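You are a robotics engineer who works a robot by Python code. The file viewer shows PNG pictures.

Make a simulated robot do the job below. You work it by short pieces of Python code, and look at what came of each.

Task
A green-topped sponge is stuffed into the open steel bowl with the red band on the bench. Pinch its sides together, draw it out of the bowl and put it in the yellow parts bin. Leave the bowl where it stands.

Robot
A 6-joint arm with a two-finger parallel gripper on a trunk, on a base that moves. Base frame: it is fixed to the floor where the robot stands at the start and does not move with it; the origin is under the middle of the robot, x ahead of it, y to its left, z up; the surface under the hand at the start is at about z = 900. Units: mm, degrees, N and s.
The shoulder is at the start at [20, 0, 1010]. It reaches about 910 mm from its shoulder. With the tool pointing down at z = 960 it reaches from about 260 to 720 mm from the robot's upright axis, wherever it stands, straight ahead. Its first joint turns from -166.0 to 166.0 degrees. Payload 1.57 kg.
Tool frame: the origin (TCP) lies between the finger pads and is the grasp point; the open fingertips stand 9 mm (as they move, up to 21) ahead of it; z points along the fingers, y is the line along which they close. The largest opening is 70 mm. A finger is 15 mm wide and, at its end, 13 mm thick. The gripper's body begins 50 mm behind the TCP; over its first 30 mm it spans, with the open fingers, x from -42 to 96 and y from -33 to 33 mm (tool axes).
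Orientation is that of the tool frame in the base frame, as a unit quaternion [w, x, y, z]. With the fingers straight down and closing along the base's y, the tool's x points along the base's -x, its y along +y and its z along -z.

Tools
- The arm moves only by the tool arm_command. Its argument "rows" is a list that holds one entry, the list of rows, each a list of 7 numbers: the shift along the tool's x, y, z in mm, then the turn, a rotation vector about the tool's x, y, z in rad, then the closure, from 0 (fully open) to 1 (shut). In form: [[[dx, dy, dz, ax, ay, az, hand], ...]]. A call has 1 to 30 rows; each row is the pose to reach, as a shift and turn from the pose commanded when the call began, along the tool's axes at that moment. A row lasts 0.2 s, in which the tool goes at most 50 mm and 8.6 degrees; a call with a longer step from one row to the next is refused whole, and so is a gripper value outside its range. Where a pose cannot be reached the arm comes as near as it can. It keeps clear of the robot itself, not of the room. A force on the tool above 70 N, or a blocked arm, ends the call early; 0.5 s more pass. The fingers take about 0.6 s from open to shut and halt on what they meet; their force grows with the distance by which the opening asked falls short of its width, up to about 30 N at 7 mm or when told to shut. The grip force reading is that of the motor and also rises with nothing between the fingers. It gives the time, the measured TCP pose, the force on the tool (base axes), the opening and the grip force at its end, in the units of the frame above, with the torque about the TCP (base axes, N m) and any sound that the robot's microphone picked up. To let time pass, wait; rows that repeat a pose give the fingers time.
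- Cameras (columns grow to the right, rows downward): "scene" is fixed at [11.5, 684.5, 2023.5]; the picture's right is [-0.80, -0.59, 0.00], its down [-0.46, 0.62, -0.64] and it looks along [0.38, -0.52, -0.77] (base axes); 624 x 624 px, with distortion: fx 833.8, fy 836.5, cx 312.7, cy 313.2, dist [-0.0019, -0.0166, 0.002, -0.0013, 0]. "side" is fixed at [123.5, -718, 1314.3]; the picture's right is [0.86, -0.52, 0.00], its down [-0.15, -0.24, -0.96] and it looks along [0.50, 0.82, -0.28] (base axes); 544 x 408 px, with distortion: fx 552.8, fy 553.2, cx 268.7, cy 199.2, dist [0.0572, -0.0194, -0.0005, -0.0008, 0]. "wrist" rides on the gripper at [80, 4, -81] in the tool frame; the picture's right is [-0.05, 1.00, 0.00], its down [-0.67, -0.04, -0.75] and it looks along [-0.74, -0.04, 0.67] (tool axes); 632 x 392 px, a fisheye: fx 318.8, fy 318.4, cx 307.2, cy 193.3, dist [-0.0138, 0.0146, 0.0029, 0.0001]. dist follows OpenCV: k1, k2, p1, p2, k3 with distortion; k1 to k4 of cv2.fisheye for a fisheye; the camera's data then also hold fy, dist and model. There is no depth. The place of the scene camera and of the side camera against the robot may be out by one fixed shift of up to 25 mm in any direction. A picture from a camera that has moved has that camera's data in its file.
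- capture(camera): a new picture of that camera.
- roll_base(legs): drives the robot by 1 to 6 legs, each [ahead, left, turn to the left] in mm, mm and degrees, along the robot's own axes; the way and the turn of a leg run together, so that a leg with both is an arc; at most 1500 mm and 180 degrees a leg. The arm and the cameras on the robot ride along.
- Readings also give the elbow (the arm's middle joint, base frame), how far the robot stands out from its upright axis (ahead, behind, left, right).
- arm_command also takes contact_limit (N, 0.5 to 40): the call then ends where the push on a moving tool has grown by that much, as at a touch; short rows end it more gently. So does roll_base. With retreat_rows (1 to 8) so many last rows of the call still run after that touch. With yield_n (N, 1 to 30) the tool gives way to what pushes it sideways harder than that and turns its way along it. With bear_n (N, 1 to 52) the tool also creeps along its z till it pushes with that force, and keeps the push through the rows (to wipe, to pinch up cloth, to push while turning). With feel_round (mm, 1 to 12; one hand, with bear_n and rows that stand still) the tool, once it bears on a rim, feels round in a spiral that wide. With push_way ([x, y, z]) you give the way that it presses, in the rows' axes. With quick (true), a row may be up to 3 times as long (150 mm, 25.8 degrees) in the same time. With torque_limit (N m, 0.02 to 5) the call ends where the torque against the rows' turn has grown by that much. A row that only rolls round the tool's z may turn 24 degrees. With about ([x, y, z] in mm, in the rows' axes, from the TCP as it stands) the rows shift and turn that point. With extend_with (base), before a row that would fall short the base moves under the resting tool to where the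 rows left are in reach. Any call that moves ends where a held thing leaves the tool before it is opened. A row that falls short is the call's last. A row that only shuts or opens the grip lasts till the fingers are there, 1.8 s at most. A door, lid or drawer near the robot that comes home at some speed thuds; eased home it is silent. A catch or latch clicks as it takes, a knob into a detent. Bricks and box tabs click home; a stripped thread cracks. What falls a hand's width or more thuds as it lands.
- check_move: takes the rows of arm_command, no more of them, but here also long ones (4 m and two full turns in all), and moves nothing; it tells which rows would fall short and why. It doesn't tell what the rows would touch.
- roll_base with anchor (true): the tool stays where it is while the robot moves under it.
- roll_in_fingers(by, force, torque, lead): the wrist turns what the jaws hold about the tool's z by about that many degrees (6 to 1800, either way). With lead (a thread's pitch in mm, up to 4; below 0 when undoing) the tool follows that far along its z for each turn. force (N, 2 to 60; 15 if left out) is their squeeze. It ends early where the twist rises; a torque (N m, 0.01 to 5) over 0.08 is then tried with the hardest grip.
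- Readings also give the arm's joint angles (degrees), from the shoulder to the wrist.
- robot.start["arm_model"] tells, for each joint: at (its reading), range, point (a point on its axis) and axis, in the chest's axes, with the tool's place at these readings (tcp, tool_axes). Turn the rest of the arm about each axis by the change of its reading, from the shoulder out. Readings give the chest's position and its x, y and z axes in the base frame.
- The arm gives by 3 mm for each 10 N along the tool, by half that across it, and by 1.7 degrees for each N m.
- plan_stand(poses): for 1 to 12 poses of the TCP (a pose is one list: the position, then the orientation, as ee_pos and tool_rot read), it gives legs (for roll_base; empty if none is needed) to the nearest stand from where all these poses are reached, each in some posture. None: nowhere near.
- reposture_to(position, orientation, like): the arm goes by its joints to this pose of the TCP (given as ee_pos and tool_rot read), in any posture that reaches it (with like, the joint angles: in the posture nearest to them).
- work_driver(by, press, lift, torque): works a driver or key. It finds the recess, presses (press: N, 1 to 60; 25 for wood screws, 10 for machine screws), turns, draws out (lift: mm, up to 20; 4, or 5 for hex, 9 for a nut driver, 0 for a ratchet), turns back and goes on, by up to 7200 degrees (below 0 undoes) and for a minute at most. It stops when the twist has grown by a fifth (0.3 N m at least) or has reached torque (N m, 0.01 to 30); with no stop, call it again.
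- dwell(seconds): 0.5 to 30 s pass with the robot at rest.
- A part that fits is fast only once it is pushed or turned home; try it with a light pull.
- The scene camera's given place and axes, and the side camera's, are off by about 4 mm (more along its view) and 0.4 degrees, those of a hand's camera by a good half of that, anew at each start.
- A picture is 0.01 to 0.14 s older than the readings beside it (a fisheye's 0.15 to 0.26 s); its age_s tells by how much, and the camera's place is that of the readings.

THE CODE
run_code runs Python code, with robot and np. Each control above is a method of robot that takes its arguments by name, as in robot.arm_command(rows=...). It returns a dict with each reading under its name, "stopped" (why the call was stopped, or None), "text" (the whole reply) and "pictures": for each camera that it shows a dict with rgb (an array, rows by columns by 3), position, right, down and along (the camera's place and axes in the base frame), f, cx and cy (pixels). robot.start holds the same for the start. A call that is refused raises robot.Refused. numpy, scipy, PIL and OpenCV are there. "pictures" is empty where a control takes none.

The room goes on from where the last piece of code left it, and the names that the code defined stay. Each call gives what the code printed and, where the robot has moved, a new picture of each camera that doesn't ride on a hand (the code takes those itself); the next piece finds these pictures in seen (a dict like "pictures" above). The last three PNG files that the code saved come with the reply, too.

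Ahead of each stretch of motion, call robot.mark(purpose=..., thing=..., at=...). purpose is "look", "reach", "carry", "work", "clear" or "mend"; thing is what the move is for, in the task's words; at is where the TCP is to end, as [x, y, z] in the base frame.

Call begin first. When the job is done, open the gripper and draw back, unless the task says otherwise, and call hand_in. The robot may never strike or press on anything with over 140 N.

Request:
begin()

```text
The code runs in /workdir/runs/start0.
clock: 0.0
ee_pos: [375.6, -144.7, 1251.2]
tool_rot: [0.0, 0.001, 1.0, -0.001]
contact_force: [-0.3, 0.3, 0.1]
moment: [0.02, -0.02, -0.01]
grip_width: 69.4
grip_force: 0.1
joint angles: [22.3, -1.3, 0.0, 86.2, 0.0, 95.1, -22.2]
elbow: [47.5, -9.0, 1375.6]
robot x, y, heading: [-1.2, 2.5, -0.0]
stands out: [426.0, 325.0, 285.0, 285.0]
chest position: [0.6, 0.1, 1010.0]
chest axes: [[1.0, 0.0, -0.0007], [0.0, 1.0, -0.0003], [0.0007, 0.0003, 1.0]]
at 0 s; pictures: scene, side
```

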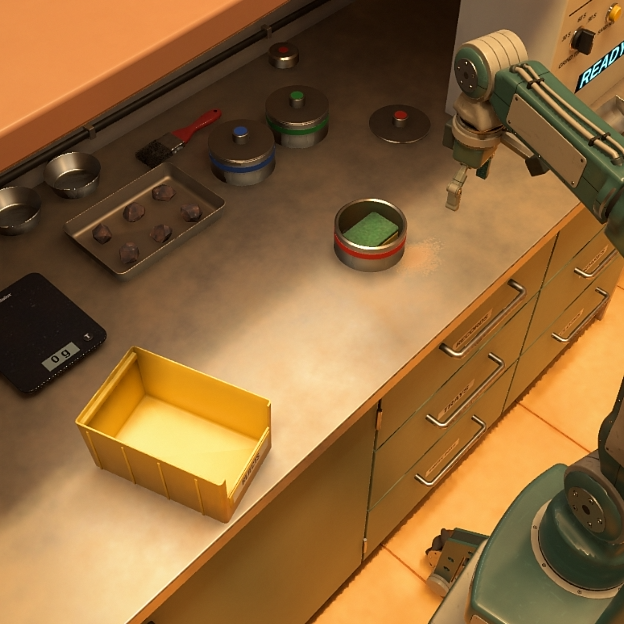

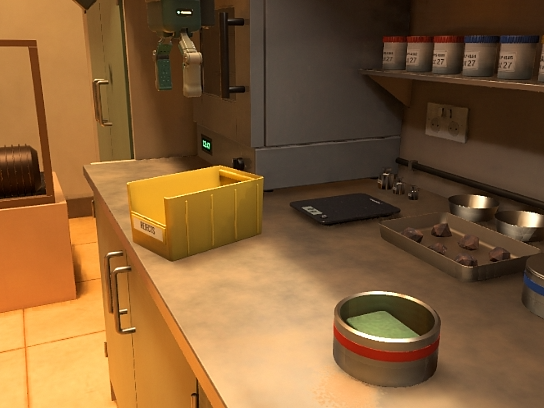

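```python
import cv2
from PIL import Image
print(robot.start.keys())
print(robot.start['arm_model'])
P={}
for c in ['scene','side','wrist']:
    r=robot.capture(camera=c)
    p=r['pictures'][c]; P[c]=p
    print(c,{k:v for k,v in p.items() if k!='rgb'})
def crop(p,x0,y0,x1,y1,s,name):
    im=Image.fromarray(p['rgb'][y0:y1,x0:x1]).resize(((x1-x0)*s,(y1-y0)*s),Image.BICUBIC); im.save(name)
crop(P['scene'],320,185,420,285,9,'a.png')
crop(P['side'],320,275,450,400,7,'b.png')
crop(P['wrist'],0,0,632,392,2,'c.png')
```

```text
dict_keys(['stopped', 'text', 'clock', 'ee_pos', 'tool_rot', 'contact_force', 'moment', 'grip_width', 'grip_force', 'joint angles', 'elbow', 'robot x, y, heading', 'stands out', 'chest position', 'chest axes', 'pictures', 'arm_model'])
{'at': [22.25, -1.34, 0.0, 86.19, 0.0, 95.06, -22.23], 'range': [[-164.0, 164.0], [-84.0, 118.0], [0.0, 0.0], [2.0, 147.0], [-164.0, 164.0], [-115.0, 115.0], [-172.0, 172.0]], 'point': [[19.4, -0.3, -166.4], [19.2, -0.3, 1.1], [16.8, 0.6, 109.8], [46.3, -11.6, 364.1], [148.7, -53.5, 412.3], [373.0, -145.3, 434.3], [373.1, -145.3, 364.3]], 'axis': [[0.0007, 0.0003, -1.0], [0.3787, 0.9255, 0.0006], [0.0, 0.0, 0.0], [0.3787, 0.9255, 0.0006], [0.9217, -0.3772, 0.0903], [0.3787, 0.9255, 0.0006], [0.0022, -0.0003, -1.0]], 'slides': [False, False, False, False, False, False, False], 'tcp': [373.4, -145.4, 243.2], 'tool_axes': [[-1.0, 0.0005, -0.0022], [0.0005, 1.0, -0.0003], [0.0022, -0.0003, -1.0]]}
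scene {'position': array([  11.5,  684.5, 2023.5]), 'right': array([-0.8042, -0.5943,  0.    ]), 'down': array([-0.4559,  0.6169, -0.6415]), 'along': array([ 0.3813, -0.5159, -0.7671]), 'f': 833.8, 'cx': 312.7, 'cy': 313.2, 'fy': 836.5, 'dist': array([-0.0019, -0.0166,  0.002 , -0.0013,  0.    ]), 'model': 'radial', 'age_s': 0.073}
side {'position': array([ 123.5, -718. , 1314.3]), 'right': array([ 0.8558, -0.5174,  0.    ]), 'down': array([-0.1453, -0.2403, -0.9598]), 'along': array([ 0.4965,  0.8213, -0.2809]), 'f': 552.8, 'cx': 268.7, 'cy': 199.2, 'fy': 553.2, 'dist': array([ 0.0572, -0.0194, -0.0005, -0.0008,  0.    ]), 'model': 'radial', 'age_s': 0.044}
wrist {'position': array([ 296.3, -141.7, 1330.4]), 'right': array([ 0.054 ,  0.9986, -0.0015]), 'down': array([ 0.6657, -0.035 ,  0.7454]), 'along': array([ 0.7443, -0.0412, -0.6666]), 'f': 318.8, 'cx': 307.2, 'cy': 193.3, 'fy': 318.4, 'dist': array([-0.0138,  0.0146,  0.0029,  0.0001]), 'model': 'fisheye', 'age_s': 0.204}
at 0 s; pictures: a.png, b.png, c.png
```

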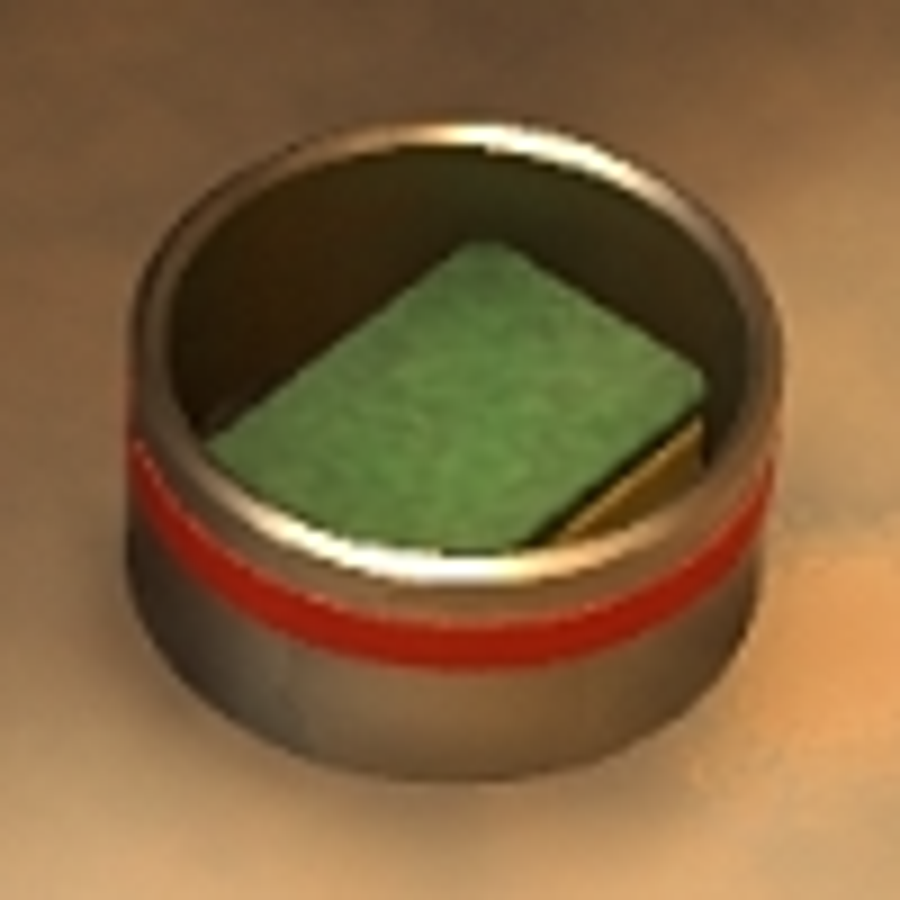

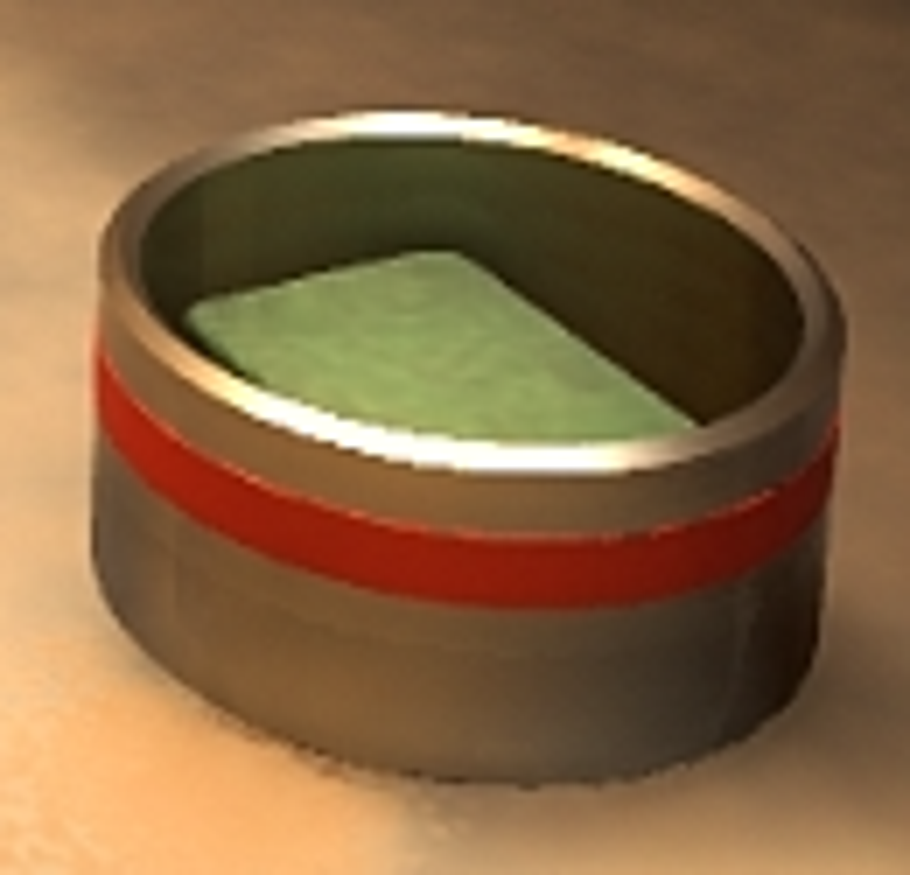

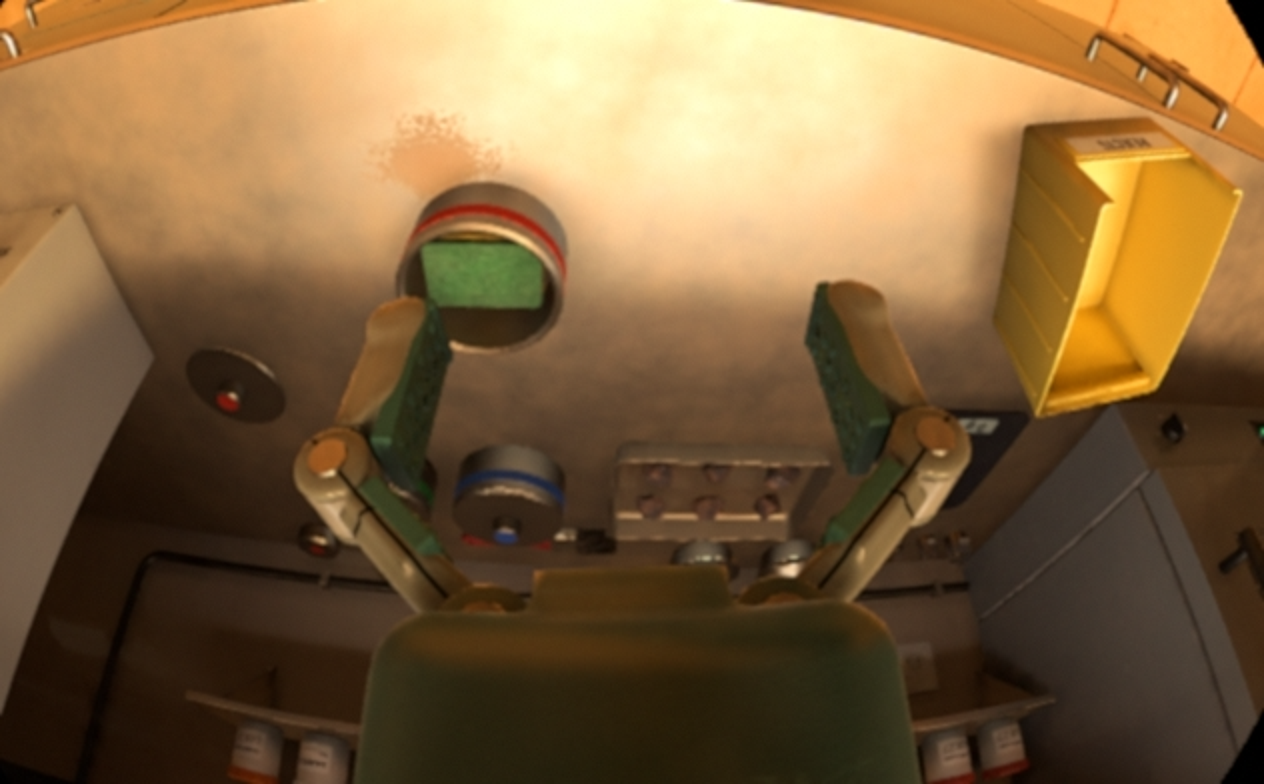

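```python
from scipy.optimize import least_squares
from scipy.spatial.transform import Rotation as Rot
def KK(p): return np.array([[p['f'],0,p['cx']],[0,p['fy'],p['cy']],[0,0,1.]])
def RR(p): return np.array([p['right'],p['down'],p['along']])
def ray(p,u,v):
    pt=np.array([[[u,v]]],float)
    if p['model']=='fisheye': n=cv2.fisheye.undistortPoints(pt,KK(p),np.array(p['dist']))[0,0]
    else: n=cv2.undistortPoints(pt,KK(p),np.array(p['dist']))[0,0]
    d=RR(p).T@np.array([n[0],n[1],1]); return d/np.linalg.norm(d)
def proj(p,X):
    X=np.atleast_2d(np.array(X,float)); c=(X-p['position'])@RR(p).T
    if p['model']=='fisheye': return cv2.fisheye.projectPoints(c[None],np.zeros(3),np.zeros(3),KK(p),np.array(p['dist']))[0].reshape(-1,2)
    return cv2.projectPoints(c,np.zeros(3),np.zeros(3),KK(p),np.array(p['dist']))[0].reshape(-1,2)
def onz(p,u,v,z):
    d=ray(p,u,v); return p['position']+d*(z-p['position'][2])/d[2]
def tri(obs):
    A=np.zeros((3,3));b=np.zeros(3)
    for p,u,v in obs:
        d=ray(p,u,v);M=np.eye(3)-np.outer(d,d);A+=M;b+=M@p['position']
    X=np.linalg.solve(A,b)
    return X,[np.linalg.norm(np.cross(X-p['position'],ray(p,u,v))) for p,u,v in obs]
def uc(x,y,x0,y0,s): return (x0+(x+.5)/s-.5,y0+(y+.5)/s-.5)
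np.set_printoptions(precision=1,suppress=True)
sc=lambda x,y:uc(x,y,320,185,9); sd=lambda x,y:uc(x,y,320,275,7); wr=lambda x,y:uc(x,y,0,0,2)
rim={'scene':[sc(*a) for a in [(460,132),(560,150),(680,222),(762,350),(720,470),(600,545),(450,570),(320,545),(200,465),(150,340),(200,225),(320,153)]],
'side':[sd(*a) for a in [(400,122),(600,152),(750,220),(826,325),(750,428),(550,460),(400,442),(250,395),(150,322),(118,255),(170,180),(280,135)]],
'wrist':[wr(*a) for a in [(480,226),(530,243),(562,290),(540,335),(490,350),(403,280),(425,240)]]}
for c in rim:
  for z in [935,945,955,965]:
    pts=np.array([onz(P[c],u,v,z)[:2] for u,v in rim[c]])
    s=least_squares(lambda q:np.linalg.norm(pts-q[:2],axis=1)-q[2],[*pts.mean(0),50])
    print(c,z,s.x,np.abs(s.fun).max())
crop(P['wrist'],190,80,300,190,8,'a.png')
crop(P['scene'],60,330,290,540,4,'b.png')
crop(P['side'],110,0,290,280,4,'c.png')
```

```text
scene 935 [ 596.7 -287.7   64.1] 1.9304711674548898
scene 945 [ 591.3 -278.7   63.5] 1.9127360164088643
scene 955 [ 586.  -269.8   62.9] 1.8950008651310597
scene 965 [ 580.6 -260.9   62.3] 1.8772657155838317
side 935 [ 635.9 -194.4   70. ] 1.476946864263553
side 945 [ 622.4 -208.2   68.1] 1.4380081103950033
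side 955 [ 608.9 -222.    66.3] 1.3990693587451801
side 965 [ 595.4 -235.8   64.5] 1.3601306051414923
wrist 935 [ 616.8 -268.7   66.1] 0.44255747993284444
wrist 945 [ 608.7 -265.5   64.4] 0.43136482762011497
wrist 955 [ 600.6 -262.2   62.7] 0.42017217501815196
wrist 965 [ 592.5 -259.    61. ] 0.4089795227177646
at 0 s; pictures: a.png, b.png, c.png
```

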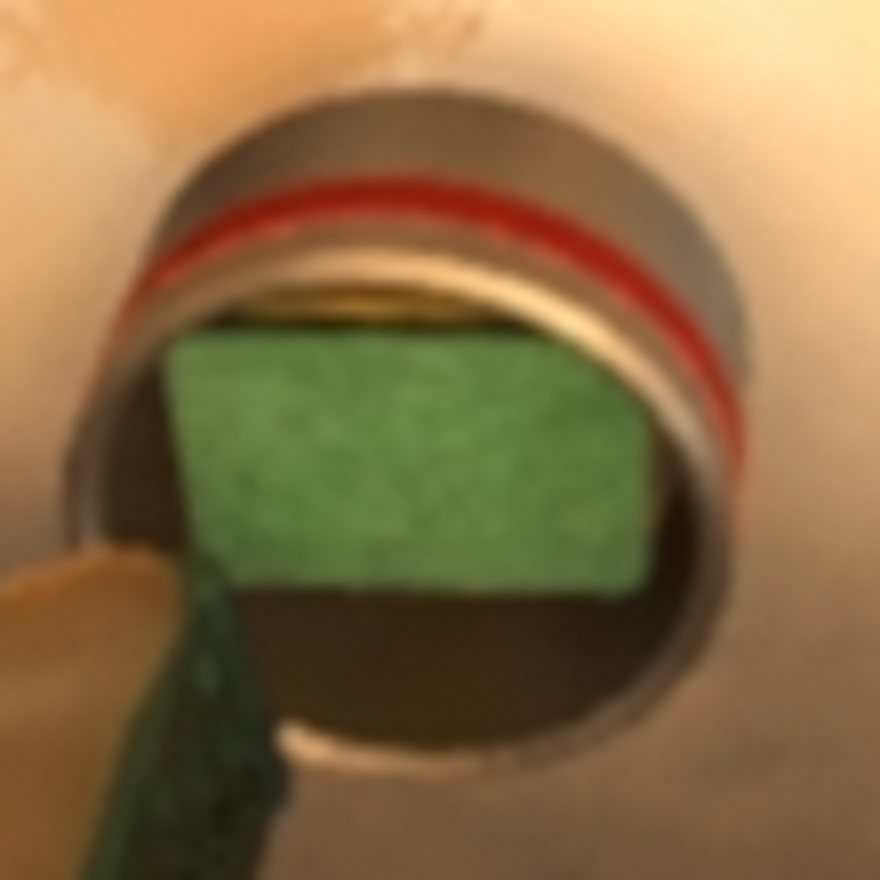

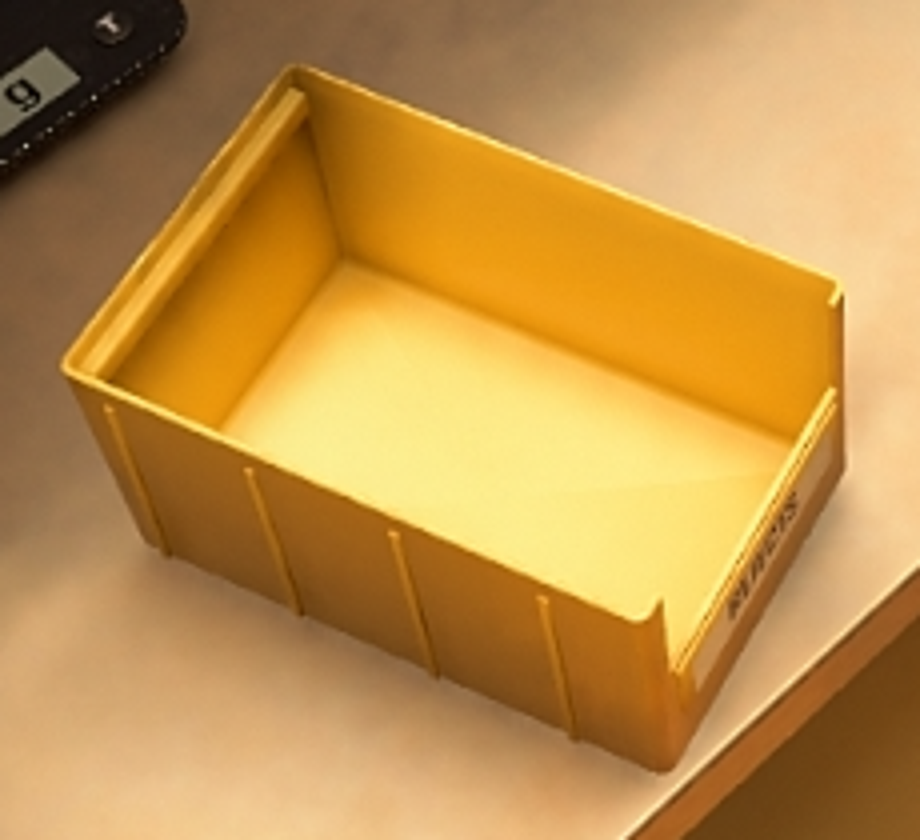

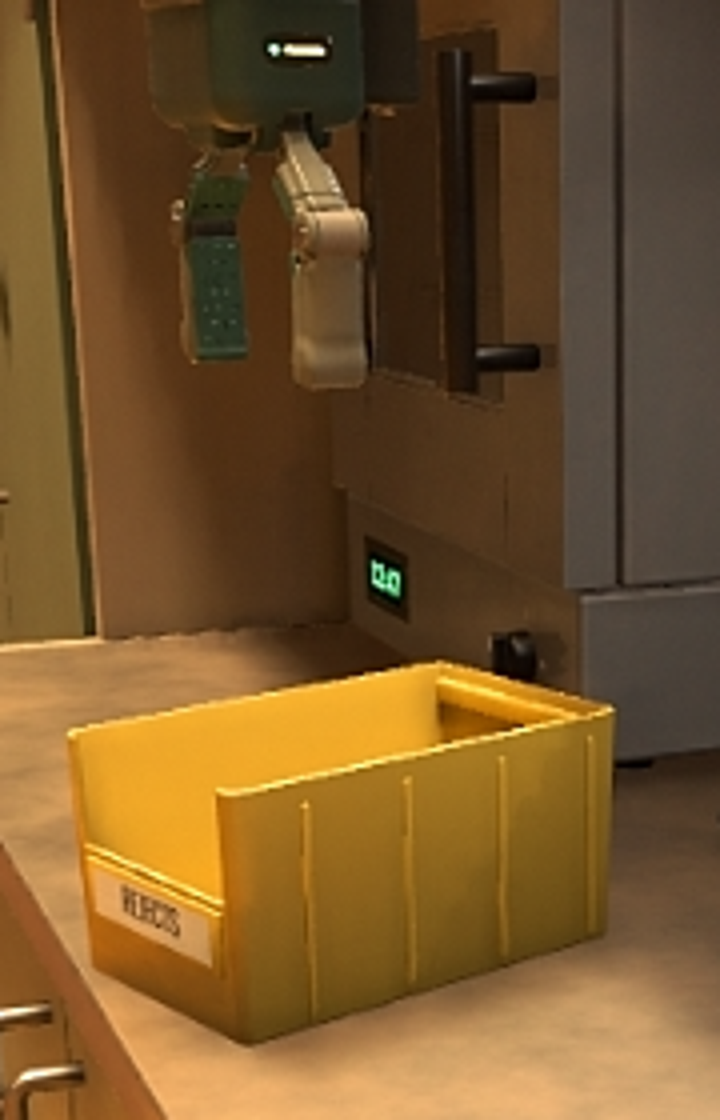

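```python
s2=lambda x,y:uc(x,y,60,330,4); d2=lambda x,y:uc(x,y,110,0,4); w8=lambda x,y:uc(x,y,190,80,8)
pts={
'bin_far_right':dict(scene=s2(296,66),side=d2(612,708),wrist=wr(1038,416)),
'bin_far_left':dict(scene=s2(65,368),side=d2(437,662),wrist=wr(1157,391)),
'bin_near_right':dict(scene=s2(841,284),side=d2(232,796),wrist=wr(1103,205)),
'bin_near_left':dict(scene=s2(648,619),side=d2(70,732),wrist=wr(1241,192)),
'sp_far_left':dict(side=sd(447,247),wrist=w8(648,597)),
'sp_far_right':dict(scene=sc(490,232),wrist=w8(205,585)),
'sp_near_right':dict(scene=sc(714,382),wrist=w8(160,338)),
'knob_red':dict(scene=(400.5,115),wrist=wr(227,402)),
'knob_blue':dict(scene=(239.5,131),wrist=wr(506,537)),
}
for k,o in pts.items():
    print(k,tri([(P[c],*o[c]) for c in o]))
    if 'scene' in o and 'side' in o: print('   fixed',tri([(P[c],*o[c]) for c in ['scene','side']]))
tcp=np.array(robot.start['ee_pos'])
for c in ['scene','side']:
    print(c,proj(P[c],[tcp+[0,41,-9],tcp+[0,-41,-9]]))
print(d2(215,362),d2(328,388))
crop(P['scene'],425,140,515,230,9,'a.png')
names=list(pts)
def shifted(p,s,rv=None):
    q=dict(p);q['position']=p['position']+s
    if rv is not None:
        M=Rot.from_rotvec(rv).as_matrix()
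        for k in ['right','down','along']: q[k]=M@p[k]
    return q
def res(x):
    s=x[:3];r=[]
    for i,k in enumerate(names):
        X=x[3+3*i:6+3*i]
        for c,uv in pts[k].items():
            r+=list(proj(shifted(P[c],s*(c!='wrist')),X)[0]-uv)
    r+=list(proj(shifted(P['side'],s),tcp+[0,41,-9])[0]-d2(215,360))
    r+=list(proj(shifted(P['side'],s),tcp+[0,-41,-9])[0]-d2(328,386))
    return r
x0=np.r_[0,0,0,np.concatenate([tri([(P[c],*o[c]) for c in o])[0] for o in pts.values()])]
S=least_squares(res,x0);print(S.x.reshape(-1,3),S.fun)
```

```text
bin_far_right (array([ 684.7,  223. , 1033.8]), [np.float64(6.1847786495919514), np.float64(9.542975347007166), np.float64(11.765813870664761)])
   fixed (array([ 680.3,  230.7, 1038.9]), [np.float64(2.3787472648951673), np.float64(2.3787472648952233)])
bin_far_left (array([ 657.9,  367.5, 1032.9]), [np.float64(5.980038038993502), np.float64(10.249205662017232), np.float64(12.723690447712443)])
   fixed (array([ 651.5,  373.7, 1038.9]), [np.float64(2.057202003233512), np.float64(2.0572020032336638)])
bin_near_right (array([ 463. ,  177.4, 1031.6]), [np.float64(7.074301405871132), np.float64(10.128280685421863), np.float64(12.932393558475981)])
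   fixed (array([ 457.4,  185.7, 1037.1]), [np.float64(2.2905799997223366), np.float64(2.290579999722386)])
bin_near_left (array([ 434.5,  320.5, 1031. ]), [np.float64(7.999462193791011), np.float64(11.153727047435801), np.float64(13.969800798909796)])
   fixed (array([ 427.6,  326.9, 1038.4]), [np.float64(3.613835740491946), np.float64(3.613835740492037)])
sp_far_left (array([ 612.6, -215.2,  959.7]), [np.float64(3.0632011882605155), np.float64(3.063201188260546)])
sp_far_right (array([ 599.2, -300.1,  962.3]), [np.float64(4.3995444479213095), np.float64(4.399544447921262)])
sp_near_right (array([ 542.9, -296.5,  956. ]), [np.float64(5.602648662598627), np.float64(5.602648662598481)])
knob_red (array([ 708.2, -563.3,  964.2]), [np.float64(0.9857602982935303), np.float64(0.9857602982935794)])
knob_blue (array([ 916.5, -297.6,  994.2]), [np.float64(0.20534797225983314), np.float64(0.20534797226014506)])
scene [[440.4 203. ]
 [470.  171.4]]
side [[181.5 100.9]
 [211.9 108.4]]
(163.375, 90.125) (191.625, 96.625)
[[  17.4  -12.2  -12.6]
 [ 696.9  218.7 1025.7]
 [ 668.2  361.8 1026.2]
 [ 474.4  173.3 1023.9]
 [ 444.5  314.6 1024.7]
 [ 633.6 -220.4  940.5]
 [ 612.2 -307.1  951.8]
 [ 555.1 -303.3  945.7]
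 [ 731.9 -587.3  942.5]
 [ 925.4 -300.4  990.4]] [-0.4 -0.8 -1.3  1.1 -0.1  0.4 -0.5 -0.9 -1.1  0.7 -0.1 -0.3 -0.6 -1.
 -1.3  1.2  0.2  0.2 -1.3 -1.6 -1.9  1.6  0.4 -0.4 -0.2  0.2 -0.   0.3
 -0.2 -0.6  0.2 -0.5 -0.4 -0.8  0.1 -0.7 -0.1  0.2 -0.2  0.1 -0.   0.3
 -0.2  0.3 -0.4  0.1 -0.2 -0.1]
at 0 s; pictures: a.png
```

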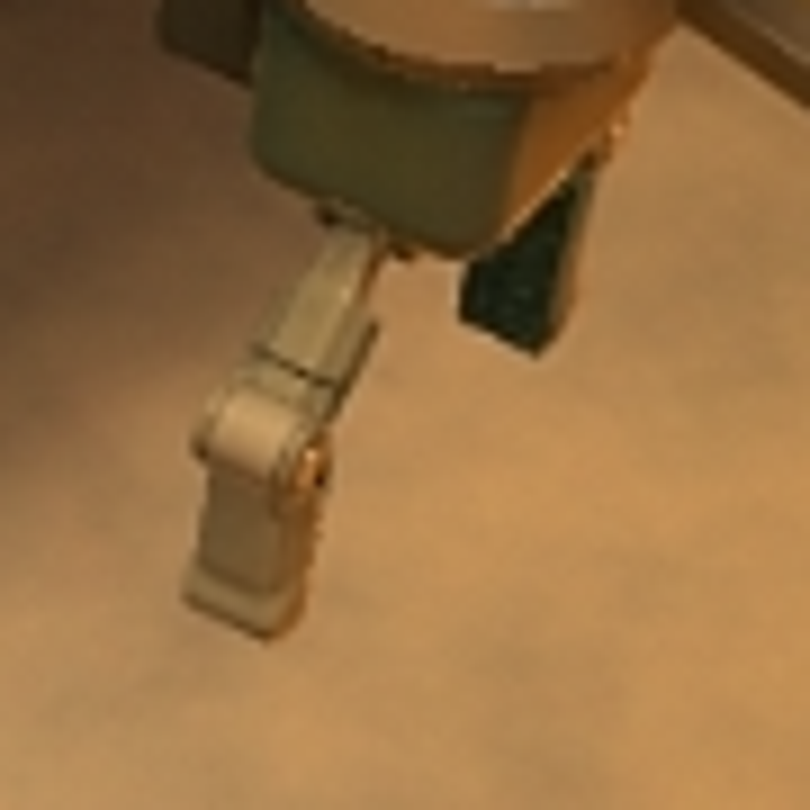

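```python
SH=S.x[:3].copy()
Q={c:shifted(P[c],SH*(c!='wrist')) for c in P}
for z in [935,940,945,950]:
    print('z',z)
    print(' wrist',[onz(Q['wrist'],*w8(*a),z)[:2] for a in [(160,335),(660,345),(648,597),(205,585)]])
    print(' scene',[onz(Q['scene'],*sc(*a),z)[:2] for a in [(490,232),(714,382),(205,442),(520,540)]])
    print(' side',[onz(Q['side'],*sd(*a),z)[:2] for a in [(447,247),(172,308),(695,425)]])
for z in [890,895,900,905]:
    for c,pp in [('scene',[sc(*a) for a in [(150,640),(250,735),(440,782),(620,750),(735,650)]]),('side',[sd(*a) for a in [(110,615),(300,745),(550,785),(750,740),(815,680)]]),('wrist',[w8(*a) for a in [(200,185),(300,115),(430,90),(600,135),(720,250)]])]:
        X=np.array([onz(Q[c],*a,z)[:2] for a in pp]);print(z,c,np.linalg.norm(X-[595,-261],axis=1))
for c in rim:
  for z in [958,962]:
    pp=np.array([onz(Q[c],u,v,z)[:2] for u,v in rim[c]])
    s=least_squares(lambda q:np.linalg.norm(pp-q[:2],axis=1)-q[2],[*pp.mean(0),50])
    print(c,z,s.x,np.abs(s.fun).max())
print(tri([(Q['scene'],*s2(662,772)),(Q['side'],*d2(93,968))]))
print(tri([(Q['scene'],*s2(848,465)),(Q['side'],*d2(247,1043))]))
```

```text
z 935
 wrist [array([ 562.9, -308.1]), array([ 574.3, -210.7]), array([ 637.8, -221.3]), array([ 627.3, -315. ])]
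 scene [array([ 620.3, -321.4]), array([ 558.7, -311.7]), array([ 632.5, -235.5]), array([ 565.6, -250.4])]
 side [array([ 641.5, -212.6]), array([ 578.6, -204.1]), array([ 633.2, -287.1])]
z 940
 wrist [array([ 559.6, -306. ]), array([ 570.8, -209.8]), array([ 633.5, -220.3]), array([ 623.2, -312.8])]
 scene [array([ 617.6, -316.8]), array([ 556.2, -307.1]), array([ 629.7, -231.2]), array([ 563.1, -246.1])]
 side [array([ 634.7, -219.7]), array([ 572.6, -211.3]), array([ 626.4, -293.2])]
z 945
 wrist [array([ 556.2, -303.9]), array([ 567.3, -208.9]), array([ 629.2, -219.3]), array([ 619. , -310.6])]
 scene [array([ 614.8, -312.2]), array([ 553.8, -302.5]), array([ 626.9, -227. ]), array([ 560.6, -241.8])]
 side [array([ 627.8, -226.7]), array([ 566.7, -218.5]), array([ 619.7, -299.2])]
z 950
 wrist [array([ 552.8, -301.8]), array([ 563.8, -208.1]), array([ 624.8, -218.3]), array([ 614.8, -308.4])]
 scene [array([ 612.1, -307.6]), array([ 551.3, -297.9]), array([ 624. , -222.8]), array([ 558.1, -237.5])]
 side [array([ 621. , -233.8]), array([ 560.7, -225.6]), array([ 613. , -305.2])]
890 scene [56.7 51.7 50.4 57.4 66.4]
890 side [58.4 45.6 48.  60.7 69.5]
890 wrist [61.5 57.6 55.7 55.7 59.1]
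895 scene [58.  55.4 55.  60.4 66.8]
895 side [59.2 52.2 54.5 63.1 68.9]
895 wrist [62.  59.6 58.6 58.6 60.5]
900 scene [59.6 59.2 59.6 63.7 67.6]
900 side [61.1 59.1 61.2 66.3 69.3]
900 wrist [62.7 61.6 61.5 61.4 62.1]
905 scene [61.6 63.1 64.2 67.1 68.7]
905 side [63.9 66.  68.1 70.2 70.6]
905 wrist [63.5 63.8 64.4 64.3 63.8]
scene 958 [ 595. -268.   62.] 1.8673244799353554
scene 962 [ 592.9 -264.5   61.8] 1.860230420123699
side 958 [ 605.2 -255.8   63.4] 1.3383039326067987
side 962 [ 599.8 -261.3   62.7] 1.322728432860572
wrist 958 [ 598.1 -261.3   62.2] 0.4168143793791401
wrist 962 [ 594.9 -260.    61.6] 0.4123373183910175
(array([450.1, 314.5, 903.2]), [np.float64(1.0905093034257574), np.float64(1.0905093034258722)])
(array([476. , 176.1, 904.8]), [np.float64(3.006706319960755), np.float64(3.0067063199604167)])
at 0 s; pictures: none, as the robot has not moved
```

```python
def q2R(q): return Rot.from_quat([q[1],q[2],q[3],q[0]])
R0=Rot.from_matrix(np.diag([-1.,1,-1]))
def yawR(a): return Rot.from_euler('z',a,degrees=True)*R0
last=robot.start
def mkrows(poses,st=None):
    st=st or last
    p0=np.array(st['ee_pos']);r0=q2R(st['tool_rot'])
    return [[[*map(float,r0.inv().apply(np.array(p)-p0)),*map(float,(r0.inv()*r).as_rotvec()),float(h)] for p,r,h in poses]]
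def ease(t): return t*t*(3-2*t)
def bez(cp,t):
    cp=[np.array(c,float) for c in cp]
    while len(cp)>1: cp=[a*(1-t)+b*t for a,b in zip(cp,cp[1:])]
    return cp[0]
N=18
cp=[tcp,[520,-221,1190],[596,-261,1110],[596,-261,1000]]
path1=[(bez(cp,ease(i/N)),yawR(-96.6*ease(i/N)),0) for i in range(1,N+1)]
print(robot.check_move(rows=mkrows(path1))['text'])
print(robot.check_move(rows=mkrows([([596,-261,1000],yawR(-96.6),0),([596,-261,930],yawR(-96.6),0),([596,-261,1060],yawR(-96.6),0),([580,100,1090],yawR(0),0),([585,270,1085],yawR(11.5),0),([585,270,935],yawR(11.5),0)]))['text'])
```

```text
every row is in reach
every row is in reach
at 0 s; pictures: scene, side
```

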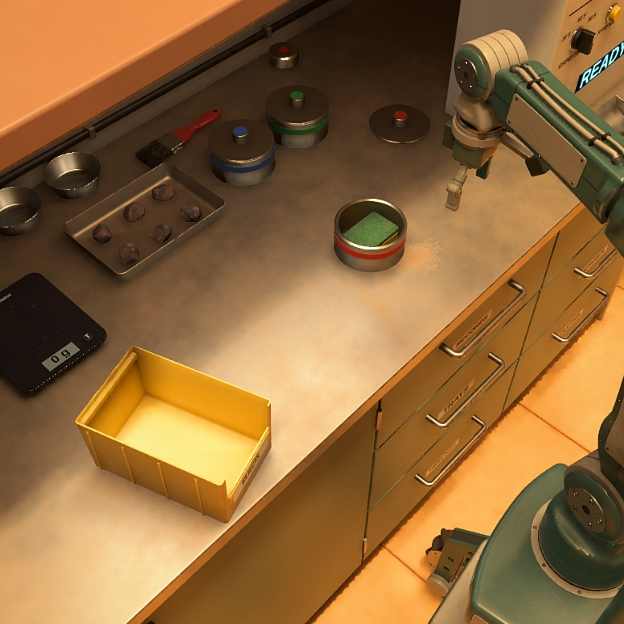

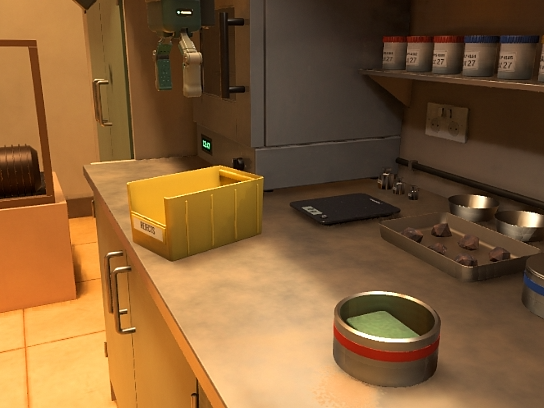

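```python
robot.mark(purpose="reach",thing="green-topped sponge",at=[596,-261,1000])
last=robot.arm_command(rows=mkrows(path1));print(last['text'])
W1=robot.capture(camera='wrist')['pictures']['wrist']
print({k:v for k,v in W1.items() if k!='rgb'})
crop(W1,0,0,632,392,2,'a.png')
```

```text
clock: 4.6
ee_pos: [595.4, -260.1, 1002.1]
tool_rot: [-0.002, 0.745, 0.668, 0.001]
contact_force: [-0.4, 1.0, 0.7]
moment: [0.01, -0.03, 0.0]
grip_width: 69.4
grip_force: 0.1
joint angles: [24.5, 43.0, 0.0, 61.7, 0.2, 75.4, 71.8]
elbow: [271.8, -114.5, 1247.9]
joints allow a turn about the tool's z of: [100.0, -240.0]
robot x, y, heading: [-1.2, 2.5, -0.0]
stands out: [649.0, 324.0, 285.0, 313.0]
chest position: [1.1, -1.8, 1010.1]
chest axes: [[1.0, 0.0, -0.0016], [0.0, 1.0, 0.0003], [0.0016, -0.0003, 1.0]]
{'position': array([ 609.8, -183.5, 1081.2]), 'right': array([ 1. , -0.2, -0. ]), 'down': array([-0.1, -0.7,  0.7]), 'along': array([-0.1, -0.7, -0.7]), 'f': 318.8, 'cx': 307.2, 'cy': 193.3, 'fy': 318.4, 'dist': array([-0.,  0.,  0.,  0.]), 'model': 'fisheye', 'age_s': 0.229}
at 5 s; pictures: scene, side, a.png
```

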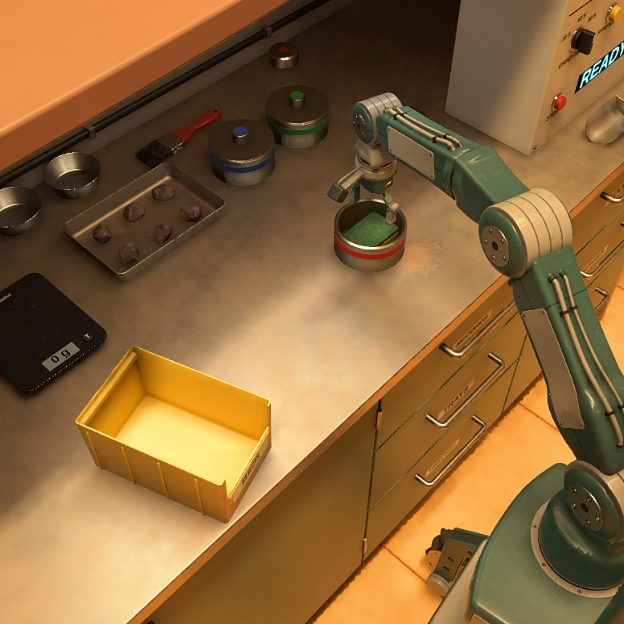

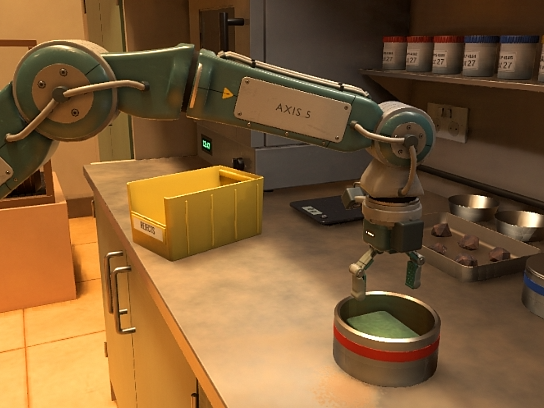

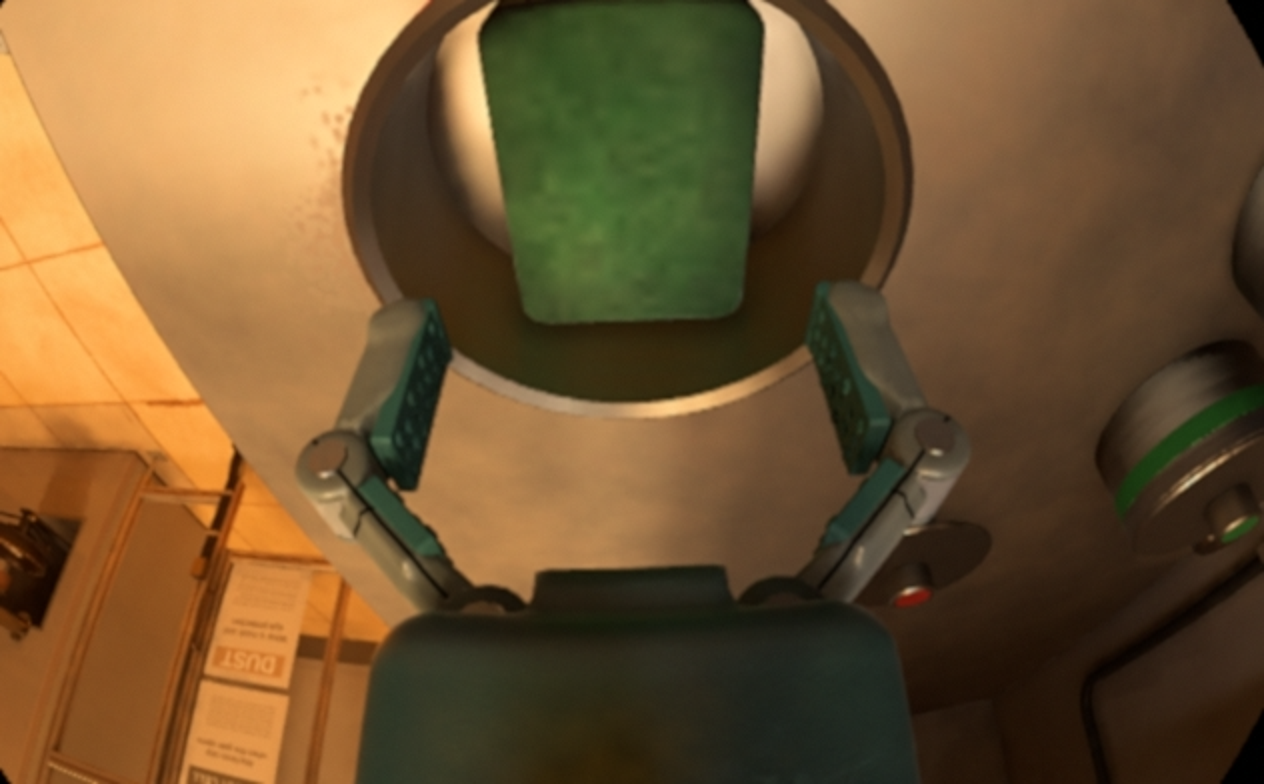

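```python
def totool(X,st=None):
    st=st or last
    return q2R(st['tool_rot']).inv().apply(np.array(X)-st['ee_pos'])
for z in [938,942,946]:
    print(z,'L',[totool(onz(W1,*wr(*a),z))[:2] for a in [(480,50),(488,110),(500,190),(511,250),(523,305)]])
    print('   R',[totool(onz(W1,*wr(*a),z))[:2] for a in [(764,40),(759,110),(753,190),(748,250),(743,300)]])
    print('   ends',[totool(onz(W1,*wr(*a),z))[:2] for a in [(550,323),(720,318),(620,2)]])
inner=[(371,180),(385,100),(420,45),(380,255),(500,374),(630,402),(740,381),(876,240),(885,170),(868,90),(830,35)]
outer=[(342,180),(360,95),(400,35),(358,265),(500,392),(630,419),(750,394),(900,250),(913,170),(893,85),(850,20)]
for z in [958,962,966]:
  for nm,L in [('in',inner),('out',outer)]:
    pp=np.array([onz(W1,*wr(*a),z)[:2] for a in L])
    s=least_squares(lambda q:np.linalg.norm(pp-q[:2],axis=1)-q[2],[*pp.mean(0),50]);print(z,nm,s.x,np.abs(s.fun).max())
# fingers in tool frame
def ontoolx(p,uv,x):
    o=totool(p['position']);d=q2R(last['tool_rot']).inv().apply(ray(p,*uv));return o+d*(x-o[0])/d[0]
for a,x in [((436,302),7.5),((818,284),7.5),((452,350),-7.5),((806,338),-7.5),((297,470),7),((969,450),7),((328,457),9),((935,435),9),((372,318),7.5),((882,293),7.5)]:
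    print(a,ontoolx(W1,wr(*a),x))
print(tri([(W1,*wr(742,318)),(P['wrist'],*w8(205,585))]),tri([(W1,*wr(527,324)),(P['wrist'],*w8(160,335))]))
crop(seen['side'],320,200,450,400,5,'a.png')
```

```text
938 L [array([ 35. , -27.1]), array([ 19.3, -27.6]), array([ -3.6, -28.1]), array([-23.1, -28.2]), array([-43.4, -27.8])]
   R [array([34.4, 37.4]), array([16.2, 37.2]), array([-6.7, 37.3]), array([-26.2,  37.4]), array([-44.6,  37.5])]
   ends [array([-51.1, -20.7]), array([-51.6,  30.9]), array([43.8,  5.2])]
942 L [array([ 36.2, -26.2]), array([ 21. , -26.7]), array([ -1.3, -27.2]), array([-20.3, -27.3]), array([-40. , -26.9])]
   R [array([35.6, 36.5]), array([18. , 36.4]), array([-4.4, 36.4]), array([-23.3,  36.5]), array([-41.2,  36.6])]
   ends [array([-47.5, -19.9]), array([-48. ,  30.2]), array([44.8,  5.2])]
946 L [array([ 37.4, -25.3]), array([ 22.6, -25.7]), array([  0.9, -26.2]), array([-17.5, -26.3]), array([-36.6, -26. ])]
   R [array([36.8, 35.7]), array([19.7, 35.5]), array([-2. , 35.5]), array([-20.4,  35.7]), array([-37.7,  35.7])]
   ends [array([-43.9, -19.2]), array([-44.3,  29.5]), array([45.7,  5.3])]
958 in [ 599.7 -264.4   61.5] 1.0423059929362068
958 out [ 599.6 -265.7   68. ] 0.7009989564119792
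962 in [ 600.  -261.8   59.5] 1.0084648892672519
962 out [ 600.  -263.    65.8] 0.6782392503230028
966 in [ 600.4 -259.1   57.5] 0.9746237859788351
966 out [ 600.3 -260.3   63.6] 0.6554795443833825
(436, 302) [  7.5 -30.    6.4]
(818, 284) [ 7.5 38.4  7.3]
(452, 350) [ -7.5 -31.1   9.2]
(806, 338) [-7.5 38.9  8.9]
(297, 470) [  7.  -46.1 -29.8]
(969, 450) [  7.   54.3 -30.1]
(328, 457) [  9.  -39.9 -28.7]
(935, 435) [  9.   48.3 -28.4]
(372, 318) [  7.5 -41.9   3.3]
(882, 293) [ 7.5 50.1  4.7]
(array([ 626.8, -315.2,  936.8]), [np.float64(1.0692668300391628), np.float64(1.0692668300393282)]) (array([ 561.8, -307.7,  937.2]), [np.float64(0.48614813194743867), np.float64(0.4861481319473676)])
at 5 s; pictures: a.png
```

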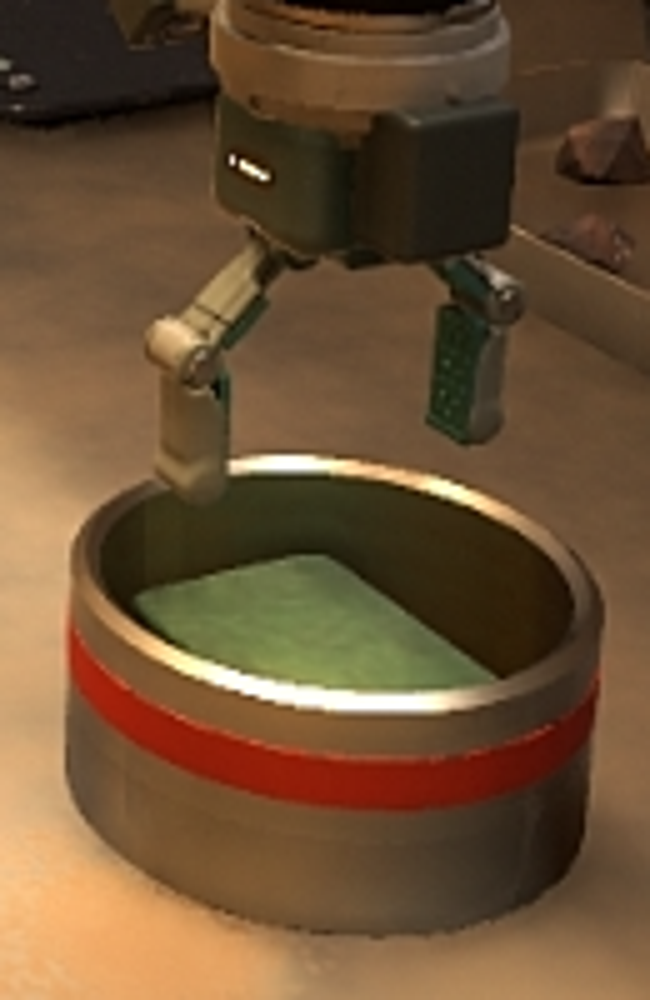

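```python
goal=np.array([595.8,-261.8,926.])
p0=np.array(last['ee_pos']);N=12
robot.mark(purpose="reach",thing="green-topped sponge",at=list(goal))
last=robot.arm_command(rows=mkrows([(p0+(goal-p0)*i/N,yawR(-96.3),0) for i in range(1,N+1)]),contact_limit=6);print(last['text'])
W2=robot.capture(camera='wrist')['pictures']['wrist']
crop(W2,0,0,632,392,2,'a.png')
crop(robot.capture(camera='side')['pictures']['side'],320,200,450,400,5,'b.png')
```

```text
clock: 8.1
ee_pos: [594.9, -261.8, 924.8]
tool_rot: [0.001, 0.747, 0.664, 0.0]
contact_force: [0.0, -0.5, -0.2]
moment: [-0.03, -0.02, -0.01]
grip_width: 69.4
grip_force: 0.1
joint angles: [24.5, 46.4, 0.0, 68.1, 0.0, 65.3, 72.3]
elbow: [284.3, -122.2, 1231.1]
joints allow a turn about the tool's z of: [100.0, -240.0]
robot x, y, heading: [-1.2, 2.5, -0.0]
stands out: [648.0, 324.0, 285.0, 314.0]
chest position: [1.1, -1.9, 1010.1]
chest axes: [[1.0, 0.0, -0.0016], [0.0, 1.0, 0.0004], [0.0016, -0.0004, 1.0]]
at 8 s; pictures: scene, side, a.png, b.png
```

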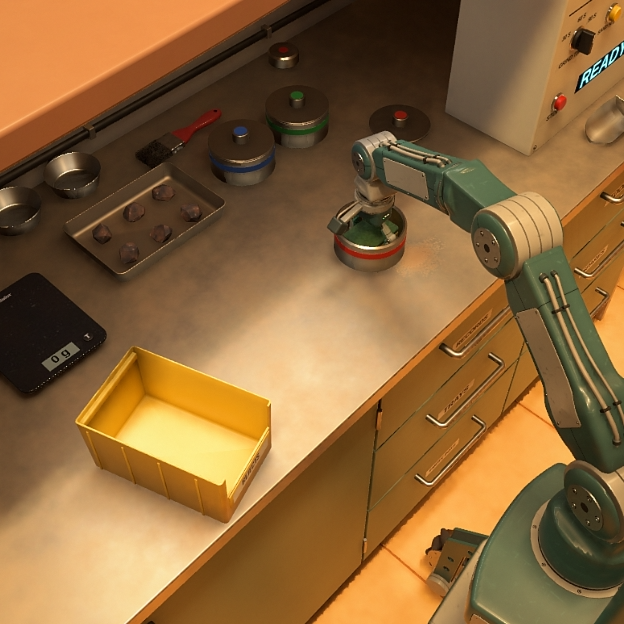

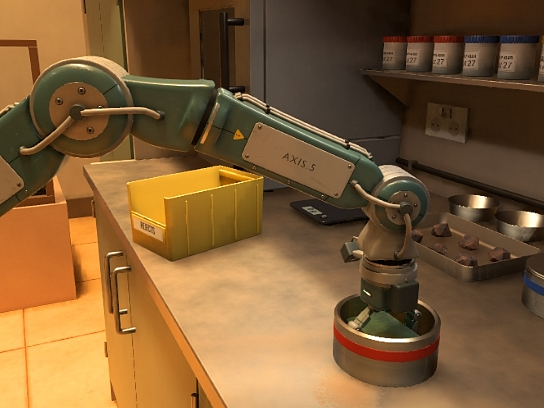

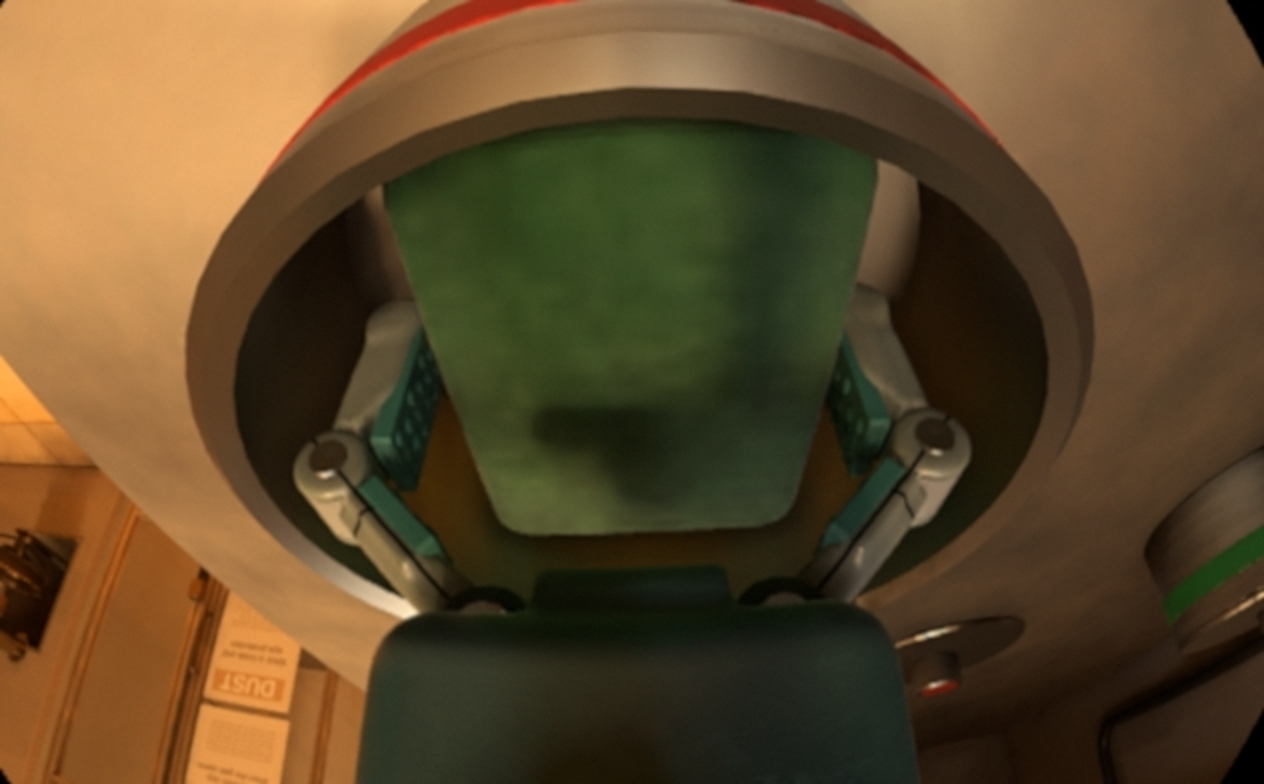

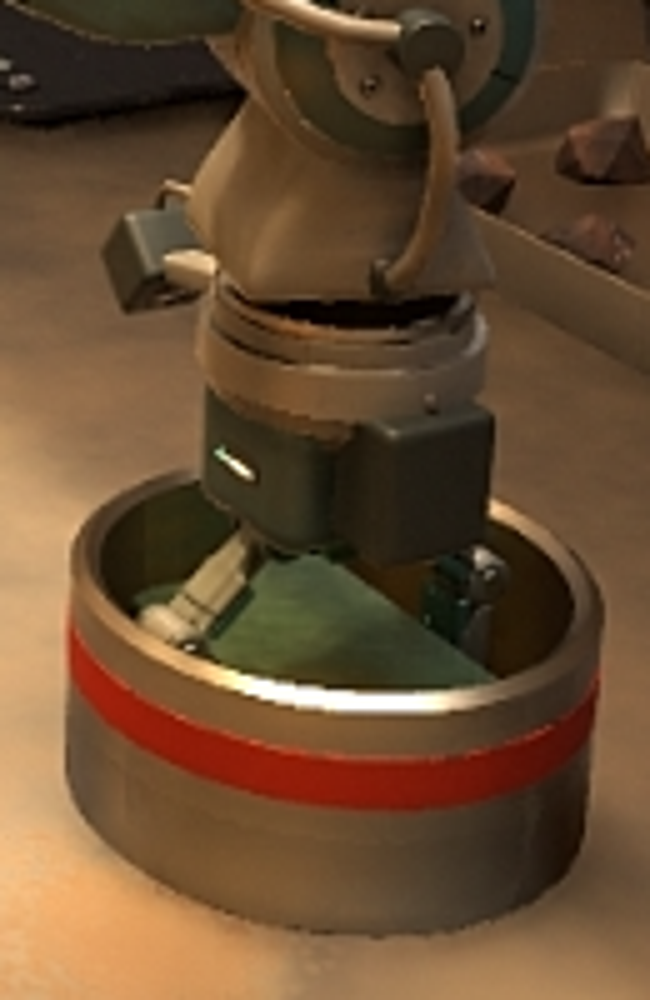

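```python
robot.mark(purpose="work",thing="green-topped sponge",at=[595,-262,933])
rows=[[0,0,-dz,0,0,0,h] for dz,h in [(2,.1),(4,.2),(5.5,.3),(7,.4),(8,.5),(8,.55)]]
last=robot.arm_command(rows=[rows]);print(last['text'])
W3=robot.capture(camera='wrist')['pictures']['wrist']
crop(W3,0,0,632,392,2,'a.png')
crop(robot.capture(camera='side')['pictures']['side'],320,200,450,400,5,'b.png')
```

```text
clock: 9.5
ee_pos: [595.7, -262.4, 933.7]
tool_rot: [0.002, 0.747, 0.664, 0.0]
contact_force: [0.2, 0.3, 4.2]
moment: [0.02, 0.0, -0.01]
grip_width: 32.1
grip_force: 10.5
joint angles: [24.5, 45.9, 0.0, 67.4, -0.1, 66.3, 72.3]
elbow: [282.2, -118.1, 1236.5]
joints allow a turn about the tool's z of: [100.0, -240.0]
robot x, y, heading: [-1.2, 2.5, -0.0]
stands out: [648.0, 324.0, 285.0, 314.0]
chest position: [1.0, -1.8, 1010.1]
chest axes: [[1.0, 0.0, -0.0015], [0.0, 1.0, 0.0003], [0.0015, -0.0003, 1.0]]
at 10 s; pictures: scene, side, a.png, b.png
```

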